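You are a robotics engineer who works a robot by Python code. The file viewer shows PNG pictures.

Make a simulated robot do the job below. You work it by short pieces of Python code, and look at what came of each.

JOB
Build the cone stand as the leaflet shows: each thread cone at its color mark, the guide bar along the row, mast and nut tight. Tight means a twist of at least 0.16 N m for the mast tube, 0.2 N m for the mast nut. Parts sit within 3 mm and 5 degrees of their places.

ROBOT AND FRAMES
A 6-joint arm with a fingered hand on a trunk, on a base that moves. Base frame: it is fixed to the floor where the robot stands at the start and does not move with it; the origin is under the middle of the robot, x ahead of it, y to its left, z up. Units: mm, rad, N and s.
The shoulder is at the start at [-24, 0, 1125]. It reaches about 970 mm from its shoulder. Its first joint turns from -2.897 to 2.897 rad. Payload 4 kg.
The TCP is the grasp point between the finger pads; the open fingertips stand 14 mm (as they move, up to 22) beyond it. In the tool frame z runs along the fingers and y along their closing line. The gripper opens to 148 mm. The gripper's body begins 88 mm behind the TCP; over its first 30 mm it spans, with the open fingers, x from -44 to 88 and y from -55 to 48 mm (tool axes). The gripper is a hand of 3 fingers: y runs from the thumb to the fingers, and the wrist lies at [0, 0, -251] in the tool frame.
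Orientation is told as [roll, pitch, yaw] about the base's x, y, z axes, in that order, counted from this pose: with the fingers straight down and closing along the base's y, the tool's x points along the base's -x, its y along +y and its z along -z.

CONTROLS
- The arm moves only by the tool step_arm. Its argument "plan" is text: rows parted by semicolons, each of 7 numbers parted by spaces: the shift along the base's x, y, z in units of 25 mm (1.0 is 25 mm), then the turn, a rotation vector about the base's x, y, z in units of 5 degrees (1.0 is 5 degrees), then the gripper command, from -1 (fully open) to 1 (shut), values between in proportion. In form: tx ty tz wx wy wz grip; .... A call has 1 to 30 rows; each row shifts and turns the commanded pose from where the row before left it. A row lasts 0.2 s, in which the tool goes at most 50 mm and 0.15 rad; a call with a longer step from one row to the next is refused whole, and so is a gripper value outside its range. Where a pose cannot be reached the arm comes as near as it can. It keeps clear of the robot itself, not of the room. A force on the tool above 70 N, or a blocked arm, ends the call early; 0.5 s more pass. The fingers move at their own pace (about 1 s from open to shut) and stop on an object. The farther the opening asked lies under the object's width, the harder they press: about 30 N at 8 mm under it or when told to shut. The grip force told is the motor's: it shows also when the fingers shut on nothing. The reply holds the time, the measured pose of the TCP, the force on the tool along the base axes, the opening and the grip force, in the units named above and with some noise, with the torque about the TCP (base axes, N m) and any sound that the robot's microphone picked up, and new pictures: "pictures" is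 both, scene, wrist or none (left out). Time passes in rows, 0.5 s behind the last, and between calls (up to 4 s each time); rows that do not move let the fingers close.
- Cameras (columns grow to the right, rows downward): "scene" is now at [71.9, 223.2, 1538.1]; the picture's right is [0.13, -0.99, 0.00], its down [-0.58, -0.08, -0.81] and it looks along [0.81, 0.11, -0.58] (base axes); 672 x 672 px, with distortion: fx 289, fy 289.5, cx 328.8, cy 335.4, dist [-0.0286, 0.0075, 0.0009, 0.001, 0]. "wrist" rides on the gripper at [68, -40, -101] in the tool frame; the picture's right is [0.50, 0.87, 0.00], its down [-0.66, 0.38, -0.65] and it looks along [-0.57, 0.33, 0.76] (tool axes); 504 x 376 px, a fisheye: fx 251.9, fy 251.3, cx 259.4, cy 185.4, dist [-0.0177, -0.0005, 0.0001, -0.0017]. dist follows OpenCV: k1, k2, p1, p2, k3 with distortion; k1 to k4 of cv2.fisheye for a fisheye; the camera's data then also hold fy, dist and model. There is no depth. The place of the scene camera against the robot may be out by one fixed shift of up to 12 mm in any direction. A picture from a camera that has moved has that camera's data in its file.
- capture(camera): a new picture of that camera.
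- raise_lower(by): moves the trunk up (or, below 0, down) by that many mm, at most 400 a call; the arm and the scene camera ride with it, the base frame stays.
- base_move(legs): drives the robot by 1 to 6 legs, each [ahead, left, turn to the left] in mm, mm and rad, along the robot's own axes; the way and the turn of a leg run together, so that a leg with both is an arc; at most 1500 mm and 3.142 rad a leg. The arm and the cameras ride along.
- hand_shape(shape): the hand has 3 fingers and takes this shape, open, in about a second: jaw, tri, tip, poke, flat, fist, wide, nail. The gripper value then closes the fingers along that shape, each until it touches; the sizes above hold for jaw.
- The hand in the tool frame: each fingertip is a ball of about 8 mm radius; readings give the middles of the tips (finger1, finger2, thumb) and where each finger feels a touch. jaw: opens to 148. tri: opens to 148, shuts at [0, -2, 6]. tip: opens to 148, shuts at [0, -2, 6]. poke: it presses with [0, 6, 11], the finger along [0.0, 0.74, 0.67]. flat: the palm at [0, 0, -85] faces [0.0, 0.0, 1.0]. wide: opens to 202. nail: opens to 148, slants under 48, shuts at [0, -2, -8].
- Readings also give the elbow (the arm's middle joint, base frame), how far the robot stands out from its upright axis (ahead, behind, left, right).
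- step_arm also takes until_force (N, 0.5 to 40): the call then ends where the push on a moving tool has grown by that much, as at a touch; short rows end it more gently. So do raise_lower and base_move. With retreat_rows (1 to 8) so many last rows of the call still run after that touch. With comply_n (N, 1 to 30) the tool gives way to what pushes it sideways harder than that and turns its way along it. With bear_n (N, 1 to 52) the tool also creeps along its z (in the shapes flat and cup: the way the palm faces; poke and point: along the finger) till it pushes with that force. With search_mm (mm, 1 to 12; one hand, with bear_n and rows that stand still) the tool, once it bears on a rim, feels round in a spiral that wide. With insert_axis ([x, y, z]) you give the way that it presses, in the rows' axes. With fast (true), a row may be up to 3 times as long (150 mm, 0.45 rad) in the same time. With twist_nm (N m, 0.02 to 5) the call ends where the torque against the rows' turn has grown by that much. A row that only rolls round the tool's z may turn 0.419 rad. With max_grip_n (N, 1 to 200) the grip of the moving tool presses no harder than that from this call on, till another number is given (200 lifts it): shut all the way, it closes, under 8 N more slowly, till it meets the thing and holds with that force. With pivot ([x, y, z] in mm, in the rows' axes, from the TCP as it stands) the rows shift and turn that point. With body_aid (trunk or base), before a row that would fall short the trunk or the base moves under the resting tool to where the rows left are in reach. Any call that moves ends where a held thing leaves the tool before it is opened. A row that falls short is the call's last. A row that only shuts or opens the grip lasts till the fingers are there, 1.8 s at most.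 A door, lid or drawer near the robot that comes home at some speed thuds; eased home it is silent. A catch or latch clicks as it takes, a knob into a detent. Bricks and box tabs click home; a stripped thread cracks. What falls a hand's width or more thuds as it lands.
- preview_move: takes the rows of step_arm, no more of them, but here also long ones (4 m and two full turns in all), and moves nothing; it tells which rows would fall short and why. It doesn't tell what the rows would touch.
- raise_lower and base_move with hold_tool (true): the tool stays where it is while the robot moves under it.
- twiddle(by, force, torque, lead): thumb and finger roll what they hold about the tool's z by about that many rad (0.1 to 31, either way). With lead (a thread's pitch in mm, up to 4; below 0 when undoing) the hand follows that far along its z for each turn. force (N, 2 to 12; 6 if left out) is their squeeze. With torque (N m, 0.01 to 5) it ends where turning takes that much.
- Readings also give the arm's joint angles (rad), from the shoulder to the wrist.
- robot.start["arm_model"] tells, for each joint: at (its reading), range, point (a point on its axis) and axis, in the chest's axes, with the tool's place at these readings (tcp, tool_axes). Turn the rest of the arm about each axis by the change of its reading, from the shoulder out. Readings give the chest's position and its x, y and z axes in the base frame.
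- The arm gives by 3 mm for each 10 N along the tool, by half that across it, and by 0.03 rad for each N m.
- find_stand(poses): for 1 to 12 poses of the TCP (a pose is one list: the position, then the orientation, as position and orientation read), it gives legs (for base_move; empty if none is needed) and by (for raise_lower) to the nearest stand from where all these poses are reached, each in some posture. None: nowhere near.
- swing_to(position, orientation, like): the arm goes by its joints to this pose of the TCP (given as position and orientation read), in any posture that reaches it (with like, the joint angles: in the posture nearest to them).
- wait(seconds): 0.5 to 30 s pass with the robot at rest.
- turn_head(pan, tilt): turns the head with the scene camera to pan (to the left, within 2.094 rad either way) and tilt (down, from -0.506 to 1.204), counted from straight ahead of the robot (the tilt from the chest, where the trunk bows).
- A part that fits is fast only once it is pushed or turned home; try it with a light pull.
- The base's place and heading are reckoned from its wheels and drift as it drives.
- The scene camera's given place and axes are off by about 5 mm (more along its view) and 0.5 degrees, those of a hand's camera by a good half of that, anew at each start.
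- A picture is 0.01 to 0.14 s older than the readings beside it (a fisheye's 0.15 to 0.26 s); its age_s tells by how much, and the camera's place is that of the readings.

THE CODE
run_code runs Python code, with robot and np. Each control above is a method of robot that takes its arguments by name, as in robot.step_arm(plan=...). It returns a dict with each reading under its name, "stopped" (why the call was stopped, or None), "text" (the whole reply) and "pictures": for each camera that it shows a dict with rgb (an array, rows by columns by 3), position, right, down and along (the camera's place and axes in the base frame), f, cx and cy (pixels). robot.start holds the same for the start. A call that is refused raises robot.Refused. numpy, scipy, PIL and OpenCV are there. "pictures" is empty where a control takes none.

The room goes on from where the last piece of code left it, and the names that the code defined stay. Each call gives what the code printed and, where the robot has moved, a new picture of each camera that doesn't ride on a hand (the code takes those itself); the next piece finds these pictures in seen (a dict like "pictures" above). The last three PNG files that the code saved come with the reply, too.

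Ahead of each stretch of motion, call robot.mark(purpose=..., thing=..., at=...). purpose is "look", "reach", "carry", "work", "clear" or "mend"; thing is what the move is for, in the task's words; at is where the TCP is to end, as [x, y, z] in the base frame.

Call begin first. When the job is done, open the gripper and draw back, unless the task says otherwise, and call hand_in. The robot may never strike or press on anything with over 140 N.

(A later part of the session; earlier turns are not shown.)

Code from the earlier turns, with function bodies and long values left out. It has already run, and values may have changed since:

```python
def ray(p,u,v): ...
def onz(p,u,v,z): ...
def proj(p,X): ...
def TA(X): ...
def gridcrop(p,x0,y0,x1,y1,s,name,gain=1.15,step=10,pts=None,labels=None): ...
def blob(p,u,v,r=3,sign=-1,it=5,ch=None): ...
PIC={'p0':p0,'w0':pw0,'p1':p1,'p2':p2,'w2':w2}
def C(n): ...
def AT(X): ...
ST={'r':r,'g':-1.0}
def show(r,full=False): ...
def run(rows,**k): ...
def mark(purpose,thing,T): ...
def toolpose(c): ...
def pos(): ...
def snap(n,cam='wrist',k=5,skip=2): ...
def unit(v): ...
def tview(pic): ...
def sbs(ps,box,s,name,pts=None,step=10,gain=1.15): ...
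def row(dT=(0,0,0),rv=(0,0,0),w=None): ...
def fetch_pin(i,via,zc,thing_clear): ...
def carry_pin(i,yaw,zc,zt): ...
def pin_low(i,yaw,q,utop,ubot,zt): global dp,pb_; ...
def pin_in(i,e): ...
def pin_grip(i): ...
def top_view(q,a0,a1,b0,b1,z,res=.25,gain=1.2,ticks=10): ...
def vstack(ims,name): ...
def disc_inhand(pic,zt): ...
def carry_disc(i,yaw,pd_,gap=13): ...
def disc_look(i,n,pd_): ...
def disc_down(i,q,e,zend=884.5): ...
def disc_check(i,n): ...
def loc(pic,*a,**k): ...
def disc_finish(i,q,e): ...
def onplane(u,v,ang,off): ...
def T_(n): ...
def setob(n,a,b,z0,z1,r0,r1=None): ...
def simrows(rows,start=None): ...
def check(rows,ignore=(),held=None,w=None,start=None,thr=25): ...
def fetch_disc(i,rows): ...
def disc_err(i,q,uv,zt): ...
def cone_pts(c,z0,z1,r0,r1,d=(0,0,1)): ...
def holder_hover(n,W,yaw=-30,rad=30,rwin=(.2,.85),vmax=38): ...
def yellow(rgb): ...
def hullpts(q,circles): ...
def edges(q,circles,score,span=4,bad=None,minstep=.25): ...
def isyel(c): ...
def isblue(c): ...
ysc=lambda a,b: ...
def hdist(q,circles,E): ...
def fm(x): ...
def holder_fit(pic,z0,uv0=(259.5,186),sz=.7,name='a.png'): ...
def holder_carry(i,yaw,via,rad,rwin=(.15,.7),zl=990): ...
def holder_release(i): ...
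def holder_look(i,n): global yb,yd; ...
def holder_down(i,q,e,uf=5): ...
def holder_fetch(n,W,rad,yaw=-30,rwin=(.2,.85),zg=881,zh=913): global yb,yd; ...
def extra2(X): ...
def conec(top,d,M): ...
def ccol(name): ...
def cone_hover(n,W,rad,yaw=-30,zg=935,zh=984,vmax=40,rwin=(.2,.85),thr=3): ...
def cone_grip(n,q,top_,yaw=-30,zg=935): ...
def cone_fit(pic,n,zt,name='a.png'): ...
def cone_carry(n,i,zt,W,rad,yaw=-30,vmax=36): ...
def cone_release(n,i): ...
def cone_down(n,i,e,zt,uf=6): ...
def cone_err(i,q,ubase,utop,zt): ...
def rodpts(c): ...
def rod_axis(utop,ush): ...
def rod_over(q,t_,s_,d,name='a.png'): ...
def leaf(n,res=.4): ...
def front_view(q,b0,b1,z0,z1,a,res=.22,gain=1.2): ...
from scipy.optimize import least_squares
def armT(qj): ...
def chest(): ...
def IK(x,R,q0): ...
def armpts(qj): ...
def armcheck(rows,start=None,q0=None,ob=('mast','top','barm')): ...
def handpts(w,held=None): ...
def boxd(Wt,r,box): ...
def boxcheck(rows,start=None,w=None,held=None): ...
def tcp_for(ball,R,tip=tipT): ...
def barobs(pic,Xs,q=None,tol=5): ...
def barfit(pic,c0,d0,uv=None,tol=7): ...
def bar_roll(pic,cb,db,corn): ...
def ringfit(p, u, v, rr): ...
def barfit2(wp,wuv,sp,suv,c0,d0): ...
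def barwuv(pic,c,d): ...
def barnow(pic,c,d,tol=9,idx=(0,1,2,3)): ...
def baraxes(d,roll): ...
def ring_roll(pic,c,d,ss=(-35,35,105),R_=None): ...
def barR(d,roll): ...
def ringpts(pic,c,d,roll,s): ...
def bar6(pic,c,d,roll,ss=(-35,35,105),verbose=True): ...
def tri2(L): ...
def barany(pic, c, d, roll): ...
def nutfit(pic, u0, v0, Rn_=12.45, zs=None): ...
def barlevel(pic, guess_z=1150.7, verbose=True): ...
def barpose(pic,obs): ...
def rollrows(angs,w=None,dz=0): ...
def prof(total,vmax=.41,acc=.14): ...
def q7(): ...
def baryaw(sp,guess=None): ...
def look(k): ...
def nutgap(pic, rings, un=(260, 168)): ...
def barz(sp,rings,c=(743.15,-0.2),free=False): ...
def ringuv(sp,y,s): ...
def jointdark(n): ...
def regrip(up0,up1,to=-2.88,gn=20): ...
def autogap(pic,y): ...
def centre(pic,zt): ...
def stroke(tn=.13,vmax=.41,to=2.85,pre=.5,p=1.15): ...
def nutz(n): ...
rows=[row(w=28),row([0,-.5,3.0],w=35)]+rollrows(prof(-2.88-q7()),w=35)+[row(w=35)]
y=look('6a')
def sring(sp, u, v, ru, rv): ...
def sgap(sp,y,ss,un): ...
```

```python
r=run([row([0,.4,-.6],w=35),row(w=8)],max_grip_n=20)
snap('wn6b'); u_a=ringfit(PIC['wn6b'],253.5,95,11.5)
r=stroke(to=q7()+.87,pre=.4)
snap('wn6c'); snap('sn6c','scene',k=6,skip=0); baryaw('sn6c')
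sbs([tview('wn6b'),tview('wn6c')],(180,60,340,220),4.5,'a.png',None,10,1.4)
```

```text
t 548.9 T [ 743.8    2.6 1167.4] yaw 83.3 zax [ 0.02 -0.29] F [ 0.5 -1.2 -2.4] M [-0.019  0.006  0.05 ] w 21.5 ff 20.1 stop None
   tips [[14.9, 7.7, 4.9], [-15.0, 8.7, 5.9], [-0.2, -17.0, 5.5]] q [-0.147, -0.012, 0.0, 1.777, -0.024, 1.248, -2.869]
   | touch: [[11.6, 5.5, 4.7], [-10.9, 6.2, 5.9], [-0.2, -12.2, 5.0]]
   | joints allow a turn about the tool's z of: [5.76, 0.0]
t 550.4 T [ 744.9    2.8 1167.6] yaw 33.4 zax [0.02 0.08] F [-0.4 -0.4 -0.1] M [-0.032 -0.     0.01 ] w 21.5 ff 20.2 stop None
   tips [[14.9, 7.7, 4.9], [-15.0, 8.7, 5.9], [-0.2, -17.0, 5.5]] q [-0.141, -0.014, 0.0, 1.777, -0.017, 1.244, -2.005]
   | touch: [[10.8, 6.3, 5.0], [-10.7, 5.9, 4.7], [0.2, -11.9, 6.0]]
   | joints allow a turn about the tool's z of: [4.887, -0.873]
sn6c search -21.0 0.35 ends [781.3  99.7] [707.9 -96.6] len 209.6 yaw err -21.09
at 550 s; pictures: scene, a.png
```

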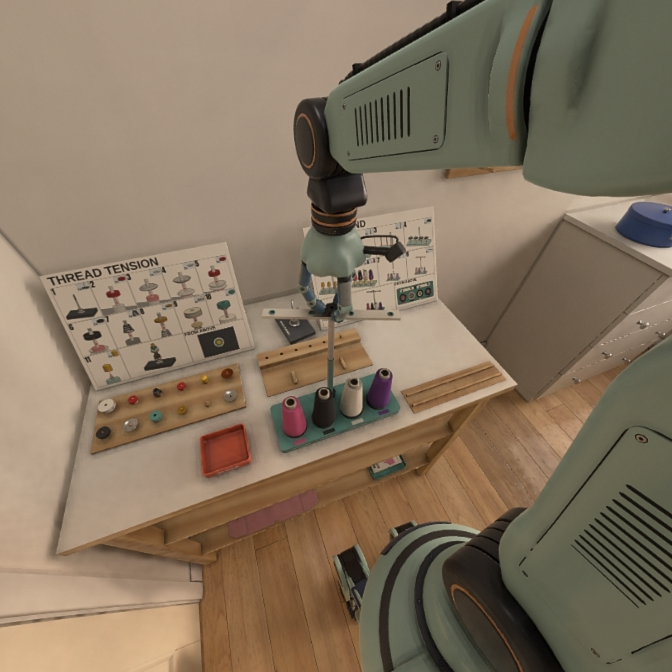

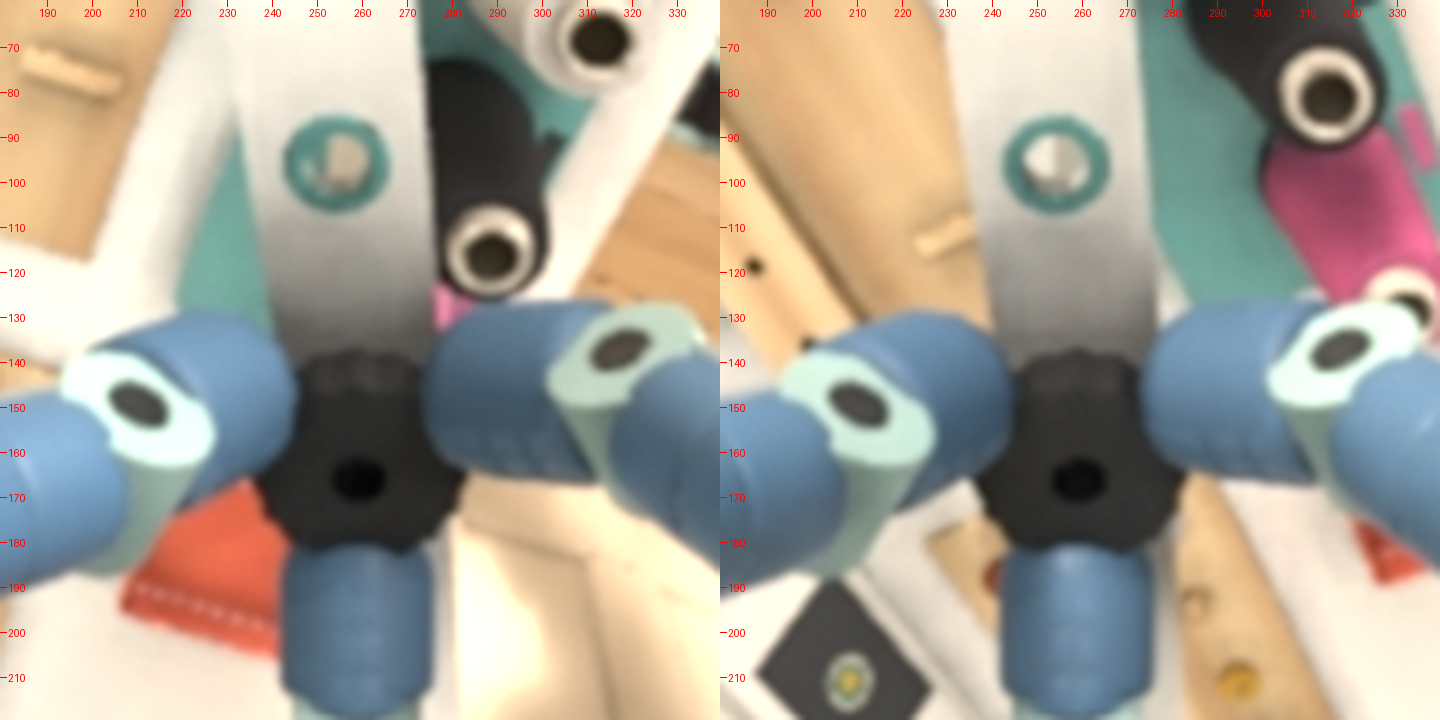

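```python
mark('mend','upper mast rod',pos()-[0,0,2])
r=stroke(to=q7()+np.radians(157),pre=0,p=0,tn=.15)
snap('sn6d','scene',k=6,skip=0); y=baryaw('sn6d')
r=run([row(w=0)],max_grip_n=200)
r=run([row([0,0,-1.5])]*14,until_force=34)
r=robot.wait(seconds=0.5); show(r)
y=look('6e')
gridcrop(C('wn6e'),0,0,504,376,2.5,'a.png',step=20)
sbs([C(n) for n in('sne','sn6a','sn6d','sn6e')],(312,295,352,375),9,'b.png',None,5,1.3)
```

```text
t 553.5 T [ 745.5    2.9 1167.3] yaw -123.6 zax [-0.02  0.08] F [ 0.5 -0.7  2.4] M [-0.035  0.022 -0.02 ] w 21.6 ff 20.0 stop None
   tips [[14.7, 8.6, 4.9], [-15.9, 7.8, 5.5], [-0.2, -17.0, 5.5]] q [-0.141, -0.01, 0.0, 1.773, -0.017, 1.248, 0.733]
   | touch: [[11.5, 6.9, 5.2], [-12.2, 4.6, 5.9], [-0.1, -12.3, 5.1]]
   | joints allow a turn about the tool's z of: [2.269, -3.665]
sn6d search 1.0 0.26 ends [745.5 104.5] [ 749.  -105.3] len 209.8 yaw err 0.37
t 554.1 T [ 745.     1.9 1167.9] yaw -123.6 zax [-0.02  0.08] F [0.2 0.2 2. ] M [-0.019  0.006 -0.01 ] w 22.4 ff 30.2 stop None
   tips [[14.7, 8.6, 4.9], [-15.0, 7.5, 5.6], [-0.5, -16.5, 4.5]] q [-0.141, -0.01, 0.0, 1.773, -0.017, 1.246, 0.735]
   | mean force: [-0.43, 0.3, 1.79]
   | touch: [[11.5, 6.6, 5.0], [-10.7, 5.7, 5.1], [-0.3, -12.4, 4.1]]
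   | joints allow a turn about the tool's z of: [2.269, -3.665]
t 557.6 T [ 745.6    3.6 1164.9] yaw -123.6 zax [0.1  0.14] F [-0.5 -0.   5.5] M [0.013 0.006 0.01 ] w 24.0 ff 30.0 stop stopped in row 14: the force on the tool changed by as much as was asked; the commanded pose now lies on the row's line, as far along as the tool got
   tips [[15.1, 8.7, 3.9], [-15.0, 7.8, 3.6], [0.2, -16.9, 3.9]] q [-0.141, -0.009, 0.0, 1.78, -0.016, 1.236, 0.735]
   | touch: [[11.5, 5.9, 3.9], [-10.9, 6.2, 5.0], [0.3, -13.2, 5.5]]
   | joints allow a turn about the tool's z of: [2.269, -3.665]
   | stopped in row 14: the force on the tool changed by as much as was asked; the commanded pose now lies on the row's line, as far along as the tool got
t 558.2 T [ 745.5    3.7 1164.9] yaw -123.6 zax [0.05 0.17] F [-0.3 -0.4  5.7] M [ 0.    0.   -0.01] w 24.0 ff 30.3 stop None
   tips [[15.1, 8.7, 3.9], [-15.0, 7.8, 3.6], [0.2, -16.9, 3.9]] q [-0.141, -0.009, 0.0, 1.782, -0.016, 1.236, 0.733]
   | mean force: [-0.24, -0.17, 5.92]
   | touch: [[11.0, 5.5, 3.8], [-11.7, 5.8, 4.2], [0.0, -13.2, 4.2]]
sn6e search 0.0 0.34 ends [745.8 104.9] [ 745.7 -103.8] len 208.7 yaw err -0.62
   nut hole [258.89 169.43] z [ 746.2    2.3 1164.6]
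at 558 s; pictures: scene, a.png, b.png
```

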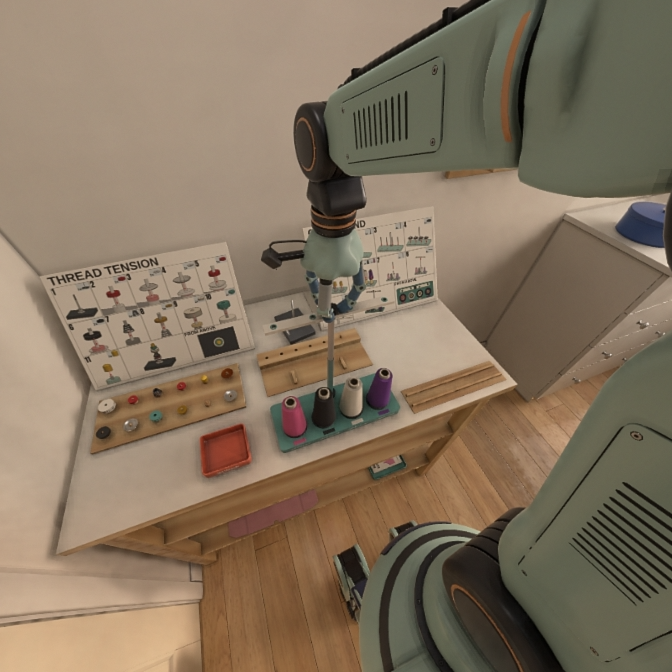

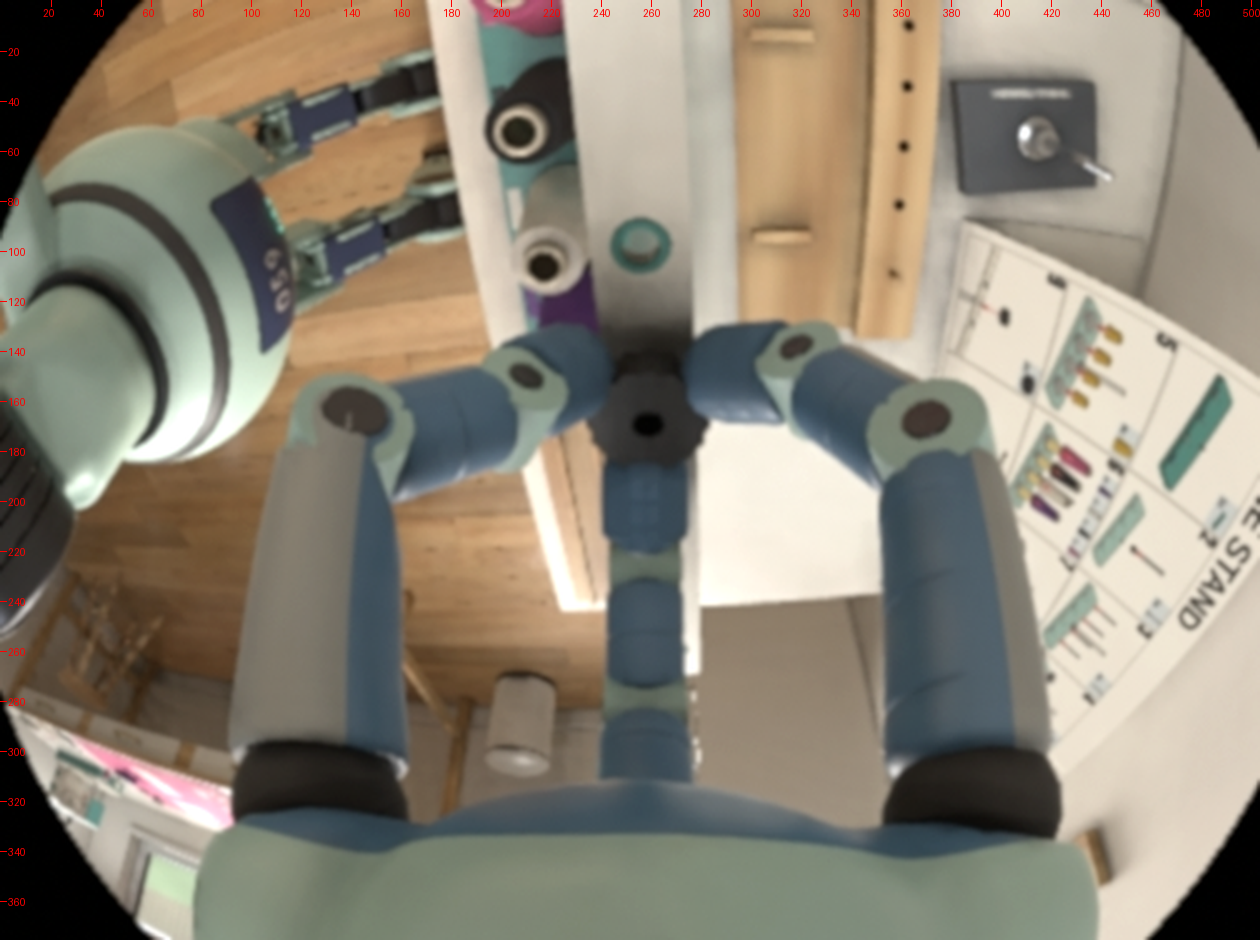

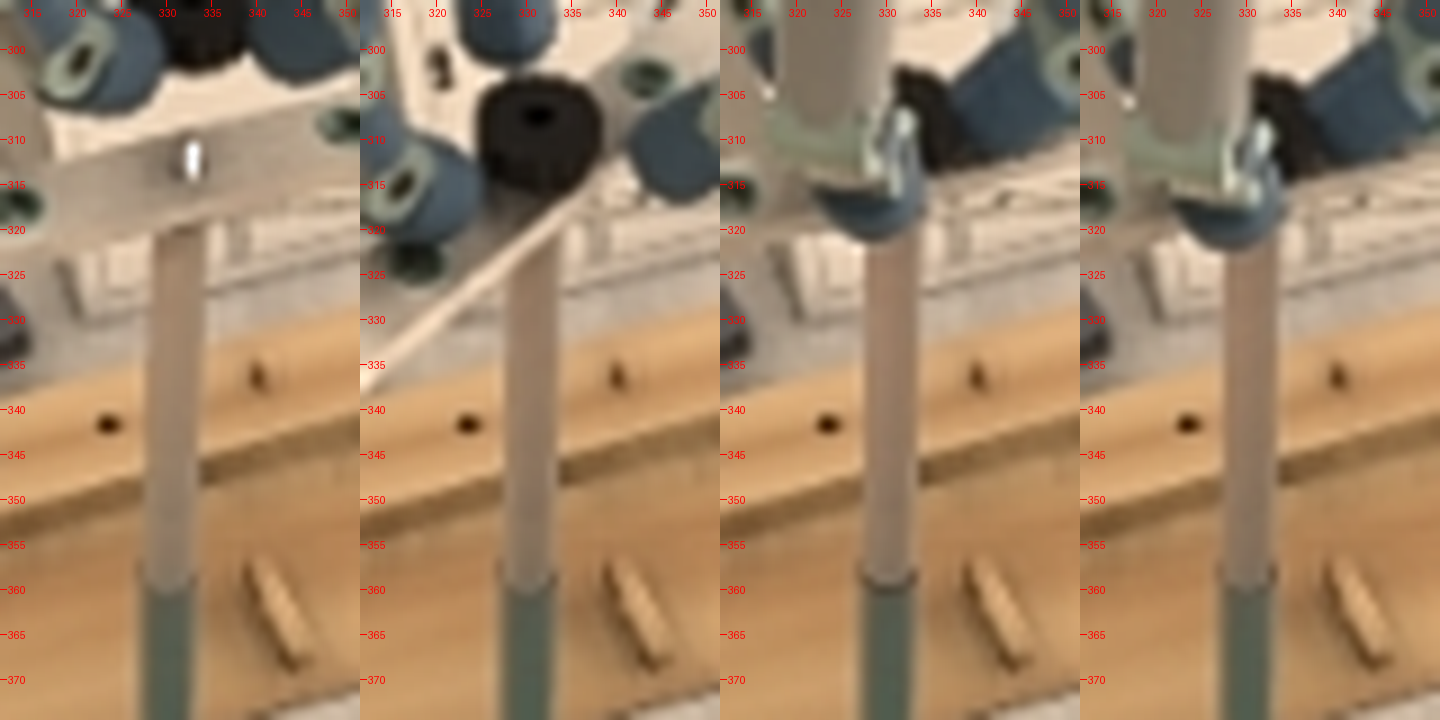

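```python
def barc(sp,y=0):
    qs=C(sp); out=[]
    for s in(105,-105):
        u,v=ringuv(sp,y,s); out.append(TA(onz(qs,*blob(PIC[sp],u,v,3.2),1150.3)))
    d=out[0]-out[1]; c=(out[0]+out[1])/2-[743.15,-.2,1150.3]; print(sp,'bar centre shift (1 mm up shows as +0.97,-0.37)',c[:2].round(2),'len',np.linalg.norm(d).round(1),'yaw',(np.degrees(np.arctan2(-d[0],d[1]))-.59).round(2)); return c
def F():
    r=robot.wait(seconds=0.5); ST['r']=r; print('   t',r['clock'],'T',TA(r['position']).round(1),'meanF',TA(r['mean force']).round(1),'M',TA(r['wrist_torque']).round(3),[l for l in r['text'].split('\n') if 'heard' in l]); return TA(r['mean force'])
r=run([row([-1.1,-.7,.8]),row([-1.1,-.7,.8]),row(),row(),row()]); snap('sp0','scene',k=8,skip=0); barc('sp0')
r=run([row([0,0,1.2]),row([0,0,1.2]),row(),row(),row()]); snap('sp1','scene',k=8,skip=0); barc('sp1')
sbs([C(n) for n in('sne','sn6e','sp0','sp1')],(312,295,352,375),9,'b.png',None,5,1.3)
```

```text
t 559.2 T [ 742.     2.8 1164.7] yaw -123.6 zax [0.19 0.29] F [-0.1  0.1  3.2] M [ 0.041 -0.003 -0.01 ] w 24.0 ff 30.0 stop None
   tips [[15.1, 8.7, 3.9], [-15.0, 7.8, 3.6], [-0.3, -17.4, 5.3]] q [-0.138, -0.016, 0.0, 1.789, -0.014, 1.234, 0.731]
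   | mean force: [0.12, 0.56, 3.34]
   | touch: [[10.8, 6.1, 3.9], [-10.4, 5.7, 3.7], [0.3, -13.0, 5.0]]
   | joints allow a turn about the tool's z of: [2.269, -3.665]
sp0 bar centre shift (1 mm up shows as +0.97,-0.37) [ 0.61 -0.34] len 208.4 yaw -1.12
t 560.5 T [ 742.9    0.5 1165.2] yaw -123.6 zax [0.14 0.32] F [-0. -1.  0.] M [ 0.026 -0.019 -0.03 ] w 24.3 ff 29.4 stop None
   tips [[15.0, 8.5, 3.9], [-15.0, 7.8, 3.6], [-0.3, -17.4, 5.3]] q [-0.136, -0.017, 0.0, 1.789, -0.014, 1.236, 0.73]
   | mean force: [0.13, 0.32, 0.07]
   | touch: [[10.9, 6.0, 4.2], [-10.8, 6.2, 4.3], [0.2, -12.9, 4.8]]
   | joints allow a turn about the tool's z of: [2.269, -3.665]
sp1 bar centre shift (1 mm up shows as +0.97,-0.37) [ 0.45 -0.55] len 208.3 yaw -1.15
at 561 s; pictures: scene, b.png
```

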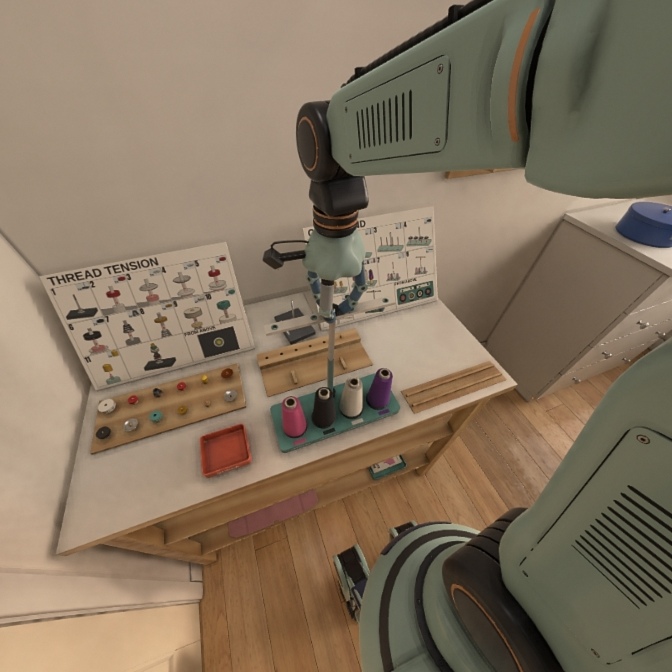

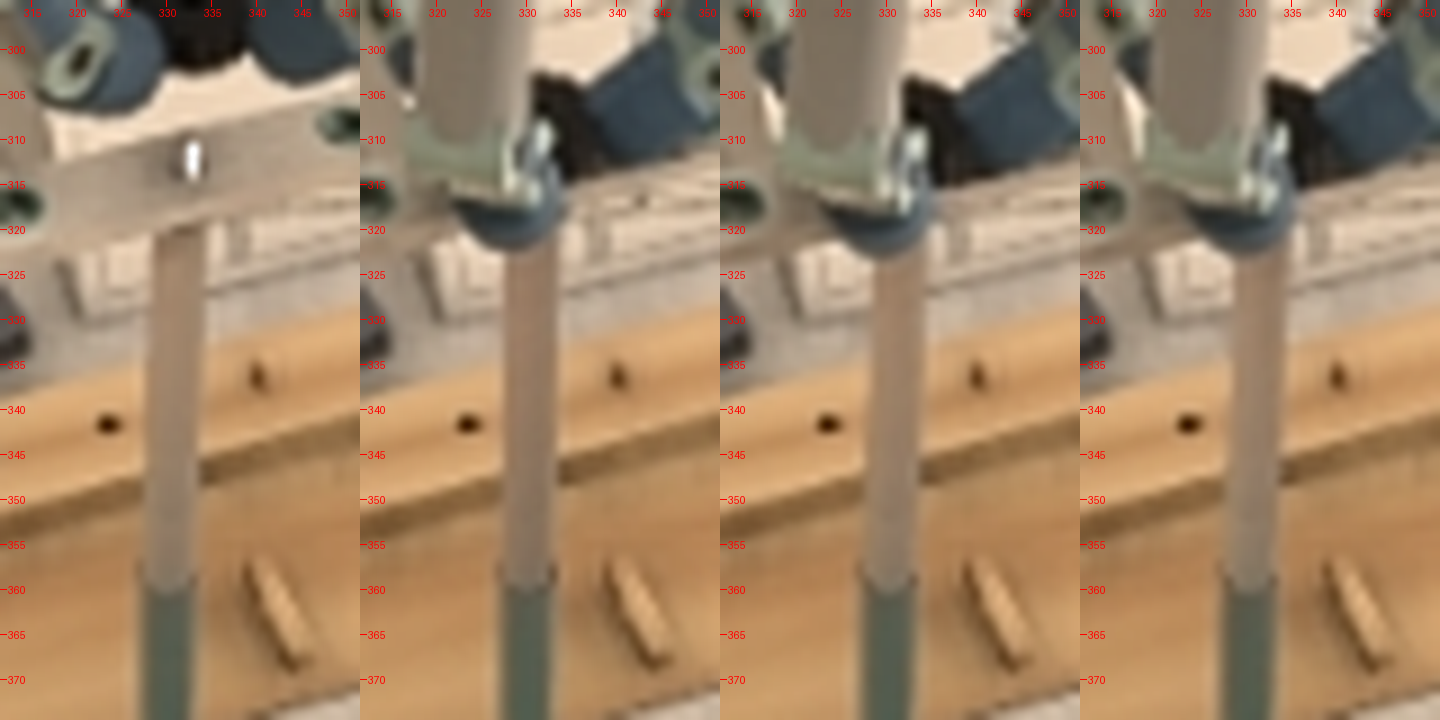

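```python
r=run([row([0,0,1.5]),row([0,0,1.5]),row(),row(),row()]); snap('sp2','scene',k=8,skip=0); barc('sp2'); snap('wp2'); print(np.round(blob(PIC['wp2'],259,169,6),2))
r=run([row([0,0,1.5]),row([0,0,1.5]),row(),row(),row()]); snap('sp3','scene',k=8,skip=0); barc('sp3'); snap('wp3'); print(np.round(blob(PIC['wp3'],259,168,6),2))
sbs([C(n) for n in('sp1','sp2','sp3')],(312,295,352,375),9,'b.png',None,5,1.3)
```

```text
t 561.6 T [ 743.     1.8 1167.3] yaw -123.7 zax [0.14 0.32] F [ 0.5 -0.1 -2. ] M [ 0.003 -0.022 -0.02 ] w 24.0 ff 29.4 stop None
   tips [[15.0, 7.7, 4.4], [-15.0, 7.8, 3.6], [-0.3, -17.4, 5.3]] q [-0.138, -0.017, 0.0, 1.785, -0.014, 1.239, 0.731]
   | mean force: [0.2, 0.59, -2.3]
   | touch: [[11.6, 5.7, 5.8], [-11.4, 6.1, 4.6], [0.0, -12.8, 4.9]]
   | joints allow a turn about the tool's z of: [2.269, -3.665]
sp2 bar centre shift (1 mm up shows as +0.97,-0.37) [ 1.28 -0.4 ] len 208.6 yaw -0.86
[259.05 168.16]
t 562.7 T [ 744.2    1.2 1170.3] yaw -123.6 zax [0.14 0.32] F [-0.4  0.2 -4.6] M [ 0.023 -0.06   0.   ] w 23.4 ff 29.7 stop None
   tips [[15.0, 7.7, 4.4], [-15.0, 7.8, 3.6], [-0.3, -17.4, 5.3]] q [-0.138, -0.019, 0.0, 1.778, -0.014, 1.248, 0.73]
   | mean force: [0.03, 0.34, -5.21]
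   | touch: [[11.0, 6.4, 5.5], [-11.1, 6.0, 4.7], [-0.8, -12.7, 4.1]]
   | joints allow a turn about the tool's z of: [2.269, -3.665]
sp3 bar centre shift (1 mm up shows as +0.97,-0.37) [ 4.52 -1.26] len 210.1 yaw 0.9
[259.21 166.89]
at 563 s; pictures: scene, b.png
```

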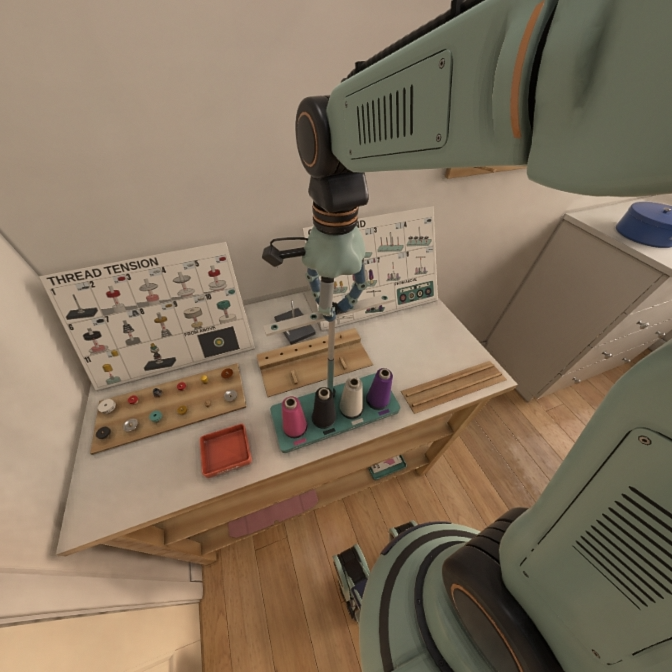

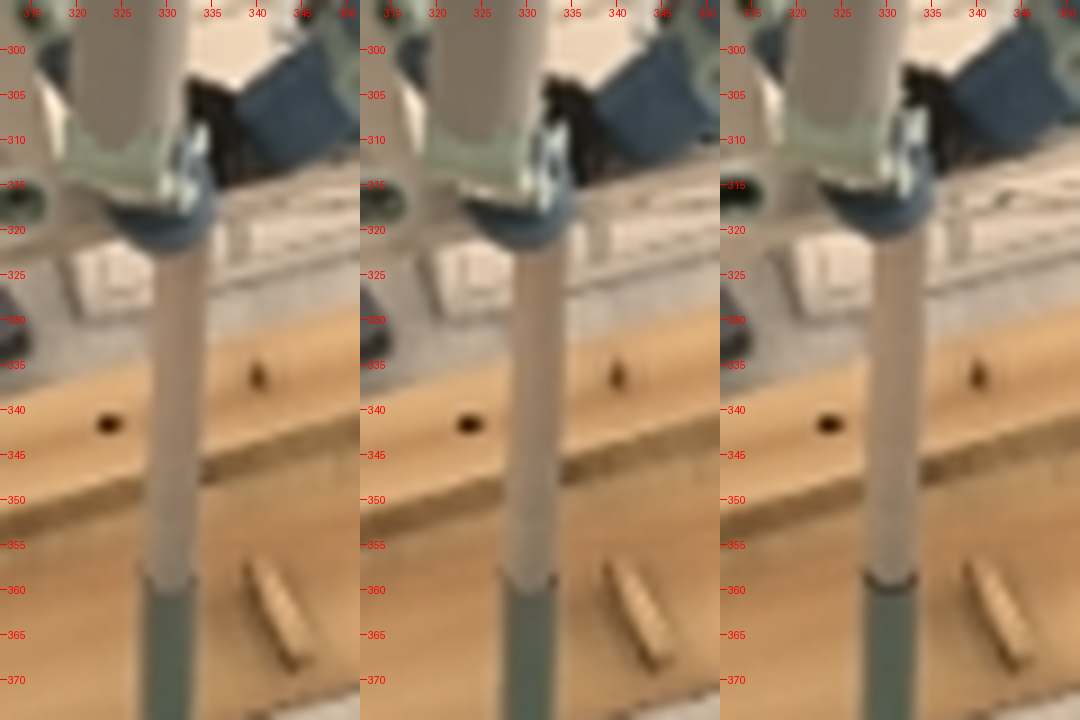

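```python
mark('mend','upper mast rod',pos()+[0,0,5])
r=run([row([-.3,0,1.3]),row([0,0,1.3]),row(),row(),row()]); snap('sp4','scene',k=8,skip=0); barc('sp4'); snap('wp4'); print(np.round(blob(PIC['wp4'],259,167,6),2))
sbs([C(n) for n in('sp1','sp3','sp4')],(312,295,352,375),9,'b.png',None,5,1.3)
```

```text
t 563.8 T [ 744.     1.9 1175.2] yaw -123.6 zax [0.14 0.32] F [-0.2  0.6 -0.8] M [ 0.055 -0.059  0.03 ] w 23.4 ff 30.3 stop None
   tips [[15.0, 7.7, 4.4], [-15.0, 7.8, 3.6], [-0.3, -17.4, 5.3]] q [-0.136, -0.023, 0.0, 1.768, -0.014, 1.262, 0.728]
   | mean force: [0.2, -0.04, -1.23]
   | touch: [[11.2, 6.0, 4.6], [-10.9, 5.1, 5.1], [0.0, -13.0, 5.5]]
   | joints allow a turn about the tool's z of: [2.269, -3.665]
   | heard: pop
sp4 bar centre shift (1 mm up shows as +0.97,-0.37) [10.02 -4.  ] len 214.3 yaw 0.25
[258.73 167.92]
at 564 s; pictures: scene, b.png
```

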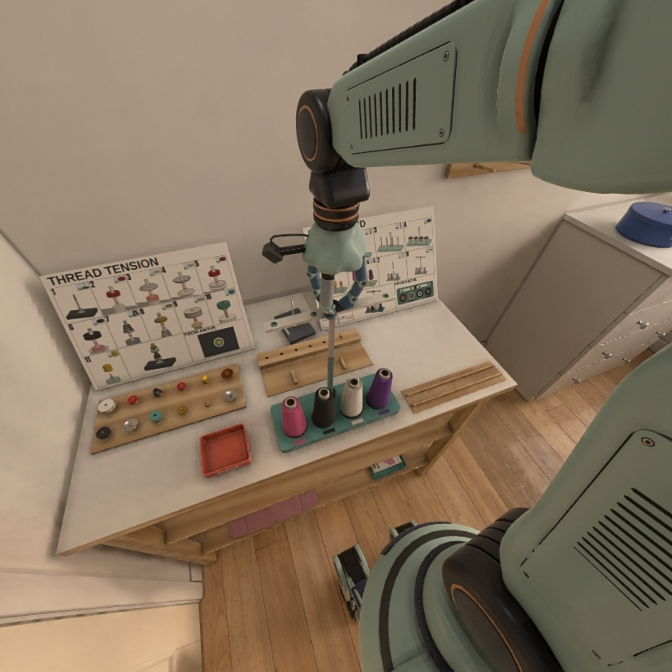

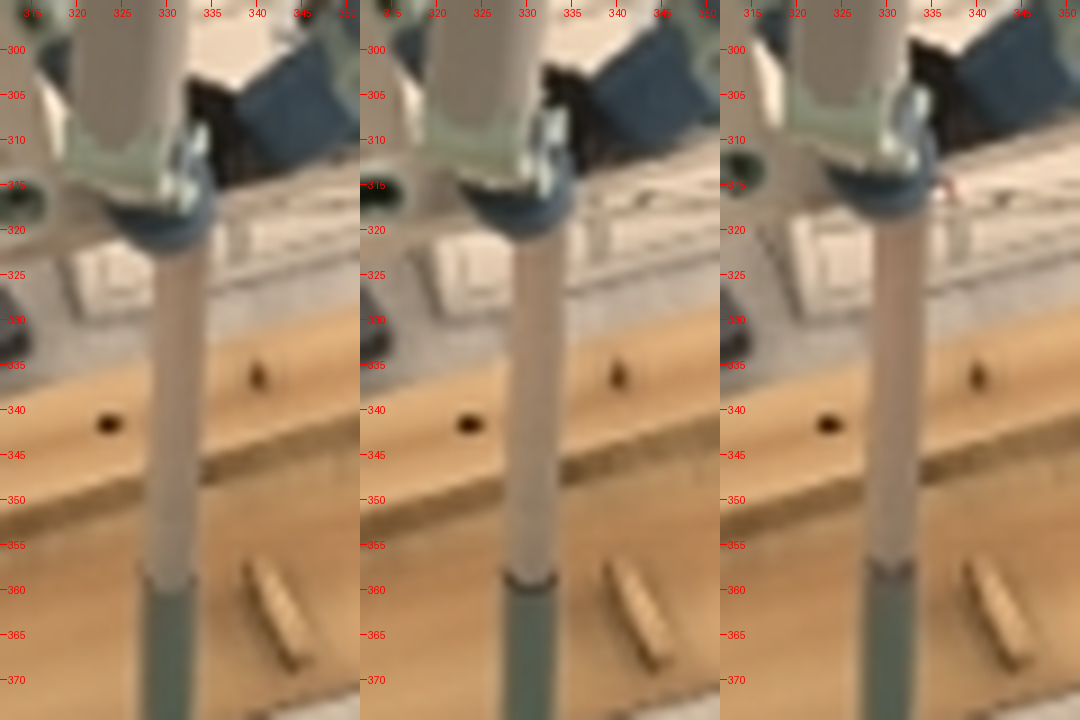

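```python
mark('mend','upper mast rod',pos()-[0,0,10])
r=run([row([-.5,-.3,-1.5])]+[row([0,0,-1.5])]*19,until_force=20)
F(); snap('sp5','scene',k=8,skip=0); barc('sp5'); snap('wp5'); print(np.round(blob(PIC['wp5'],259,168,6),2))
sbs([C(n) for n in('sp1','sp4','sp5')],(312,295,352,375),9,'b.png',None,5,1.3)
```

```text
t 567.2 T [ 743.1    1.3 1165.2] yaw -123.6 zax [0.08 0.22] F [0.1 0.3 3.6] M [-0.003 -0.01   0.04 ] w 24.0 ff 29.9 stop stopped in row 15: the force on the tool changed by as much as was asked; the commanded pose now lies on the row's line, as far along as the tool got
   tips [[14.5, 8.9, 3.9], [-15.6, 5.7, 5.4], [-0.2, -17.9, 3.9]] q [-0.136, -0.016, 0.0, 1.791, -0.016, 1.234, 0.73]
   | touch: [[10.3, 7.1, 4.0], [-12.1, 5.0, 4.9], [-0.1, -12.9, 4.9]]
   | joints allow a turn about the tool's z of: [2.269, -3.665]
   | heard: snap
   | stopped in row 15: the force on the tool changed by as much as was asked; the commanded pose now lies on the row's line, as far along as the tool got
   t 567.8 T [ 741.3   -0.3 1165.3] meanF [ 0.4 -0.2  4.7] M [-0.028 -0.054  0.01 ] []
sp5 bar centre shift (1 mm up shows as +0.97,-0.37) [-1.12 -1.56] len 207.6 yaw -3.92
[258.39 169.87]
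at 568 s; pictures: scene, b.png
```

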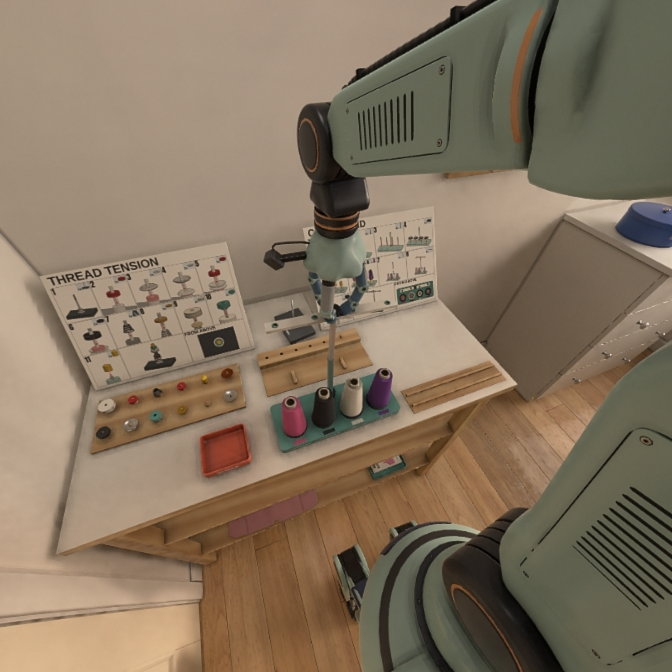

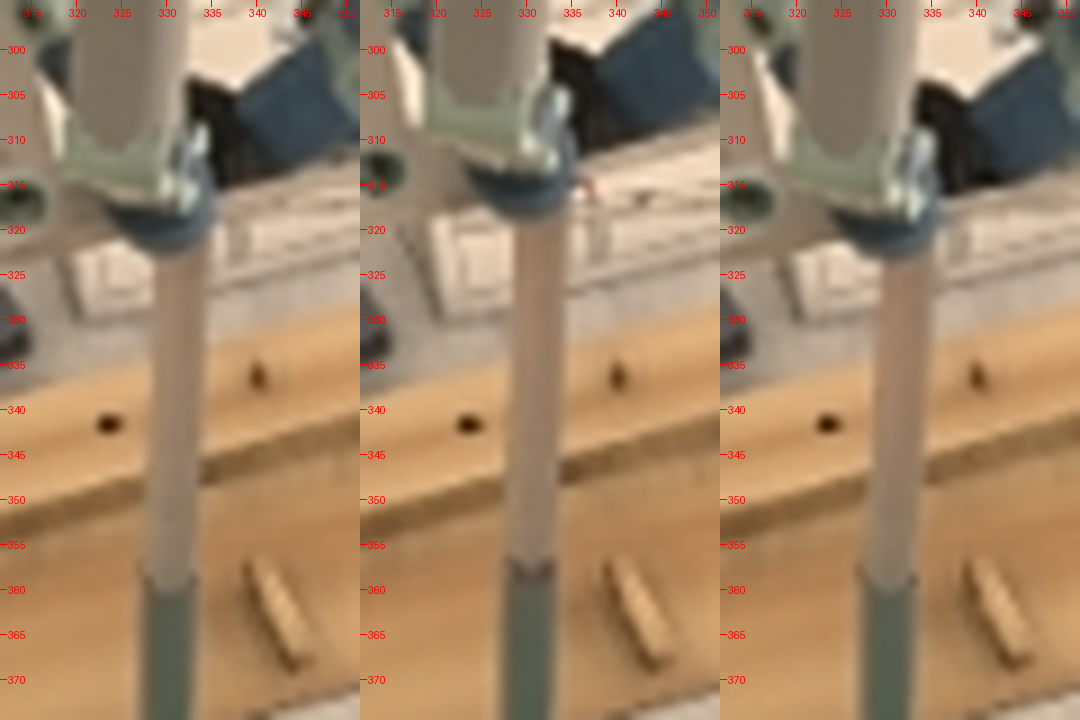

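```python
mark('work','mast nut',[743.5,1.3,1168])
r=run([row([.6,.8,2.5]),row([.5,.7,.5],w=28),row([0,0,4.5],w=34),row(w=34)])
snap('wq0'); snap('sq0','scene',k=8,skip=0); barc('sq0',-4); d=centre('wq0',8)
r=run([row([d[0]*.6,d[1]*.6,0],w=34),row(w=0)],max_grip_n=200)
snap('wq1'); print(np.round(blob(PIC['wq1'],259,164,6),2),np.round(ringfit(PIC['wq1'],255,96,12),2))
def Mz(n=1): return round(float(ST['r']['wrist_torque'][2]),3)
r=run([row()]*6+rollrows([.05,.08,.08,.08,.08,.05]),bear_n=18,twist_nm=.26)
snap('wq2'); snap('sq2','scene',k=8,skip=0); baryaw('sq2'); print(np.round(blob(PIC['wq2'],259,166,6),2),np.round(ringfit(PIC['wq2'],255,96,12),2))
sbs([tview('wq1'),tview('wq2')],(180,60,340,220),4.5,'a.png',None,10,1.4)
```

```text
t 569.0 T [ 743.5    2.  1168.9] yaw -123.6 zax [0.08 0.22] F [-0.5  0.5  0.2] M [-0.003 -0.01   0.01 ] w 33.4 ff 0.1 stop None
   tips [[18.8, 12.2, 5.7], [-20.4, 11.3, 5.2], [0.2, -23.5, 4.5]] q [-0.14, -0.019, 0.0, 1.777, -0.016, 1.251, 0.731]
   | joints allow a turn about the tool's z of: [2.269, -3.665]
sq0 bar centre shift (1 mm up shows as +0.97,-0.37) [ 0.29 -0.55] len 208.2 yaw -3.45
nut in tool [-2.2 -0.3  8. ] shift [-1.3 -1.2 -0. ]
t 570.6 T [ 741.6    0.2 1169.2] yaw -123.6 zax [0.08 0.22] F [0.2 0.3 0.4] M [-0.019 -0.026 -0.02 ] w 22.5 ff 30.3 stop None
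   tips [[14.8, 9.1, 5.2], [-14.8, 7.8, 5.2], [-0.4, -17.0, 5.2]] q [-0.136, -0.019, 0.0, 1.782, -0.016, 1.246, 0.73]
   | touch: [[10.5, 6.2, 5.1], [-10.8, 6.3, 4.7], [0.1, -12.4, 5.0]]
   | joints allow a turn about the tool's z of: [2.269, -3.665]
[259.46 165.55] [259.35  94.95]
t 573.5 T [ 742.1    1.7 1165.9] yaw -147.4 zax [0.32 0.34] F [-0.1  0.9 16.2] M [ 0.093 -0.072  0.08 ] w 24.1 ff 30.0 stop None
   tips [[17.8, 6.5, 4.7], [-10.3, 11.3, 4.0], [-0.3, -16.1, 4.5]] q [-0.138, -0.019, 0.0, 1.792, -0.014, 1.232, 1.147]
   | touch: [[14.4, 5.7, 5.1], [-7.4, 8.1, 4.3], [0.6, -12.3, 3.6]]
   | joints allow a turn about the tool's z of: [1.745, -4.014]
sq2 search -4.0 0.31 ends [749.8 104.4] [ 739.4 -103.9] len 208.6 yaw err -3.44
[261.62 166.37] [256.36  97.05]
at 574 s; pictures: scene, a.png
```

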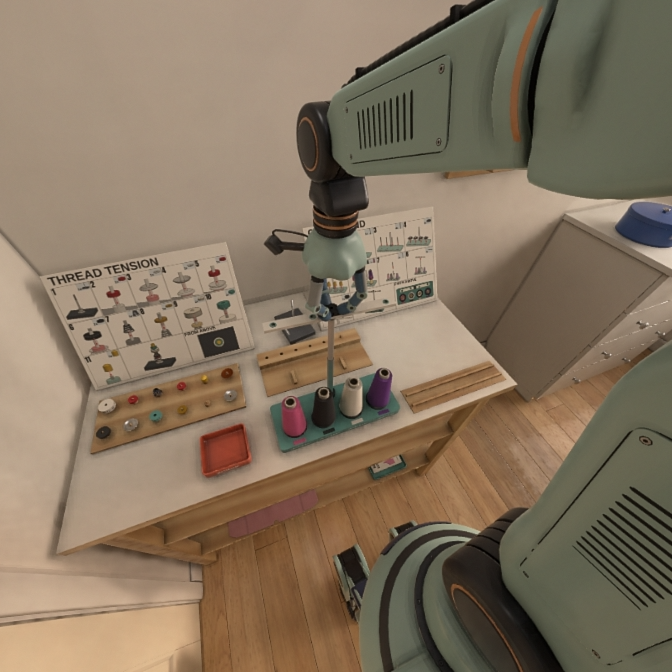

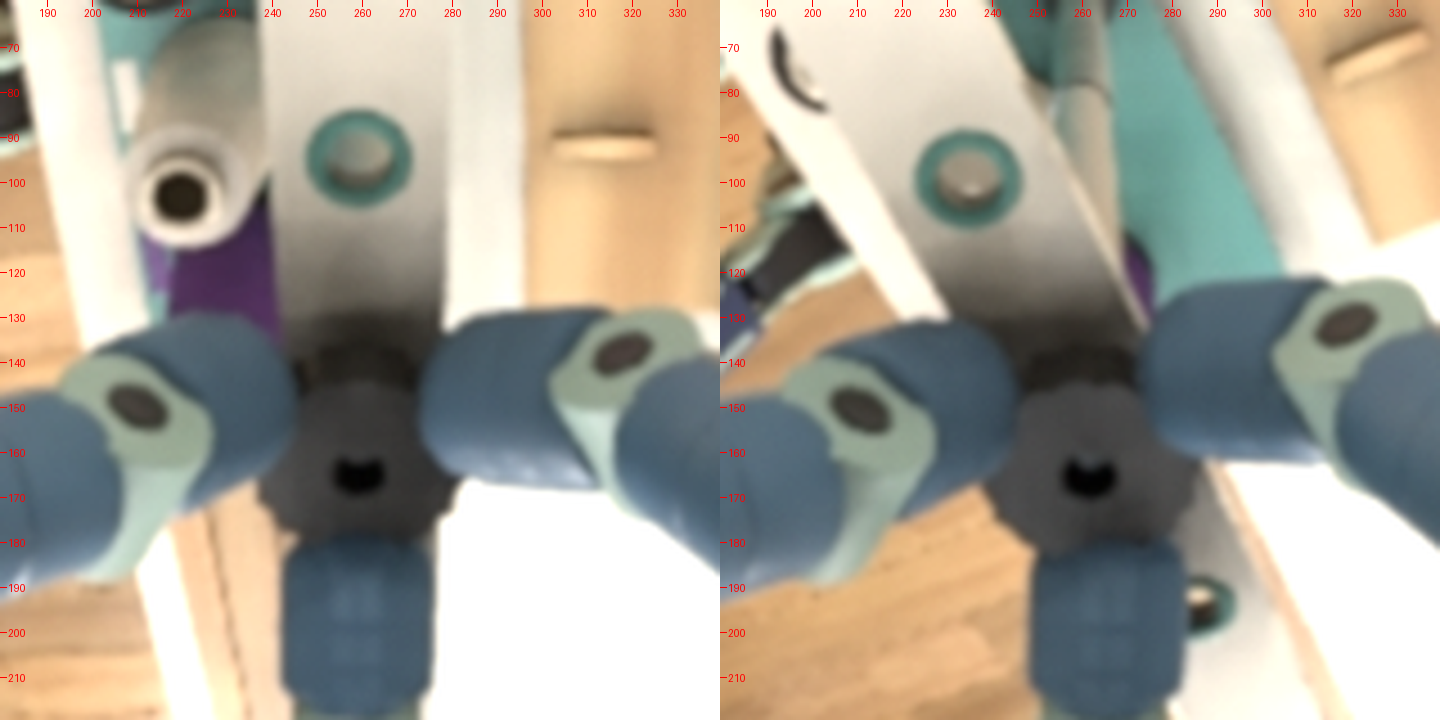

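```python
r=run([row()]*3+rollrows([.05]+[.08]*6+[.04]),bear_n=25,twist_nm=.18)
snap('wq3'); snap('sq3','scene',k=8,skip=0); baryaw('sq3'); print(np.round(blob(PIC['wq3'],261,167,6),2))
sbs([tview('wq2'),tview('wq3')],(180,60,340,220),4.5,'a.png',None,10,1.4)
```

```text
t 576.2 T [ 741.4    3.2 1161.8] yaw -180.4 zax [0.8  0.28] F [ 0.2  1.2 21.3] M [ 0.242 -0.13  -0.05 ] w 25.5 ff 30.3 stop None
   tips [[25.1, -3.8, 3.9], [2.3, 18.3, -0.6], [-0.3, -12.2, 0.5]] q [-0.141, -0.021, 0.0, 1.806, -0.016, 1.21, 1.724]
   | touch: [[20.9, -3.0, 3.1], [3.4, 13.9, -0.7], [1.8, -9.2, 3.2]]
   | joints allow a turn about the tool's z of: [1.222, -4.712]
sq3 search 0.0 0.14 ends [735.6  93. ] [ 745.3 -105.3] len 198.5 yaw err 2.2
[272.26 163.33]
at 576 s; pictures: scene, a.png
```

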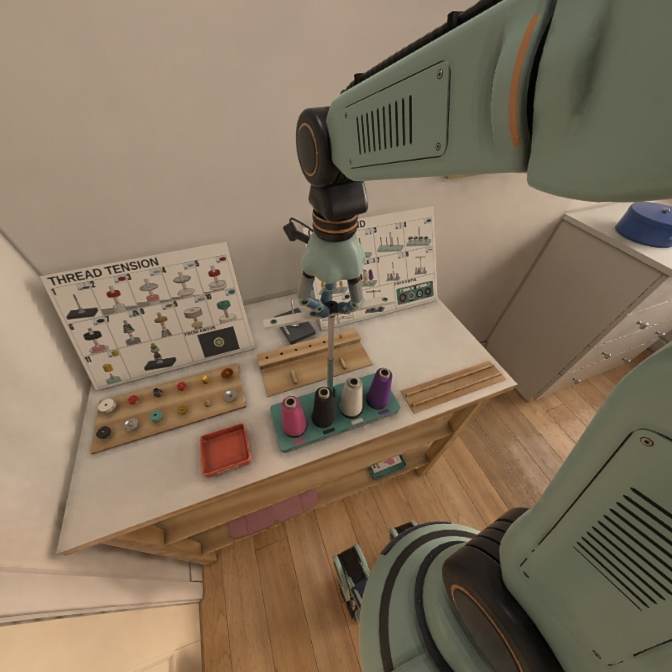

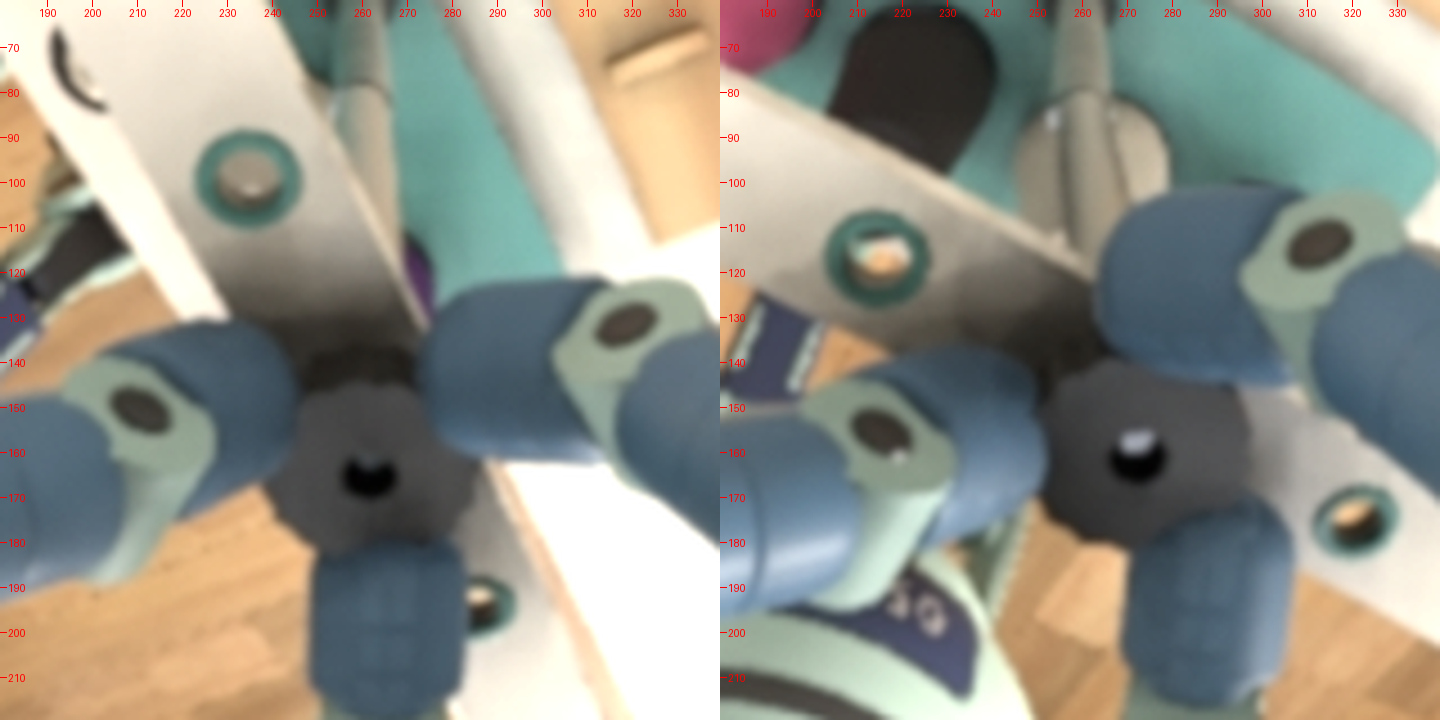

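```python
sbs([C(n) for n in('sq0','sq3')],(255,270,415,455),4.5,'a.png',None,10,1.2)
gridcrop(C('wq3'),0,0,504,376,2.5,'b.png',step=20)
for n in('sq0','sq3'): print(n,np.round(blob(PIC[n],323.5,392.5,2.5),2),np.round(blob(PIC[n],353.5,382,2.5),2),np.round(blob(PIC[n],383.5,372,2.5),2),np.round(blob(PIC[n],291,401,2.5),2))
x_,R_=toolpose(PIC['wq3']); print(TA(x_),TA(x_+R_@onz(tview('wq3'),272.3,161,3)))
```

```text
sq0 [323.9  392.18] [353.91 381.52] [384.46 372.39] [290.77 401.51]
sq3 [323.84 391.86] [353.7  381.21] [384.09 372.02] [290.65 401.19]
[ 740.86105068    0.56430216 1161.53590911] [ 747.49328339   -2.45096776 1158.6368026 ]
at 576 s; pictures: a.png, b.png
```

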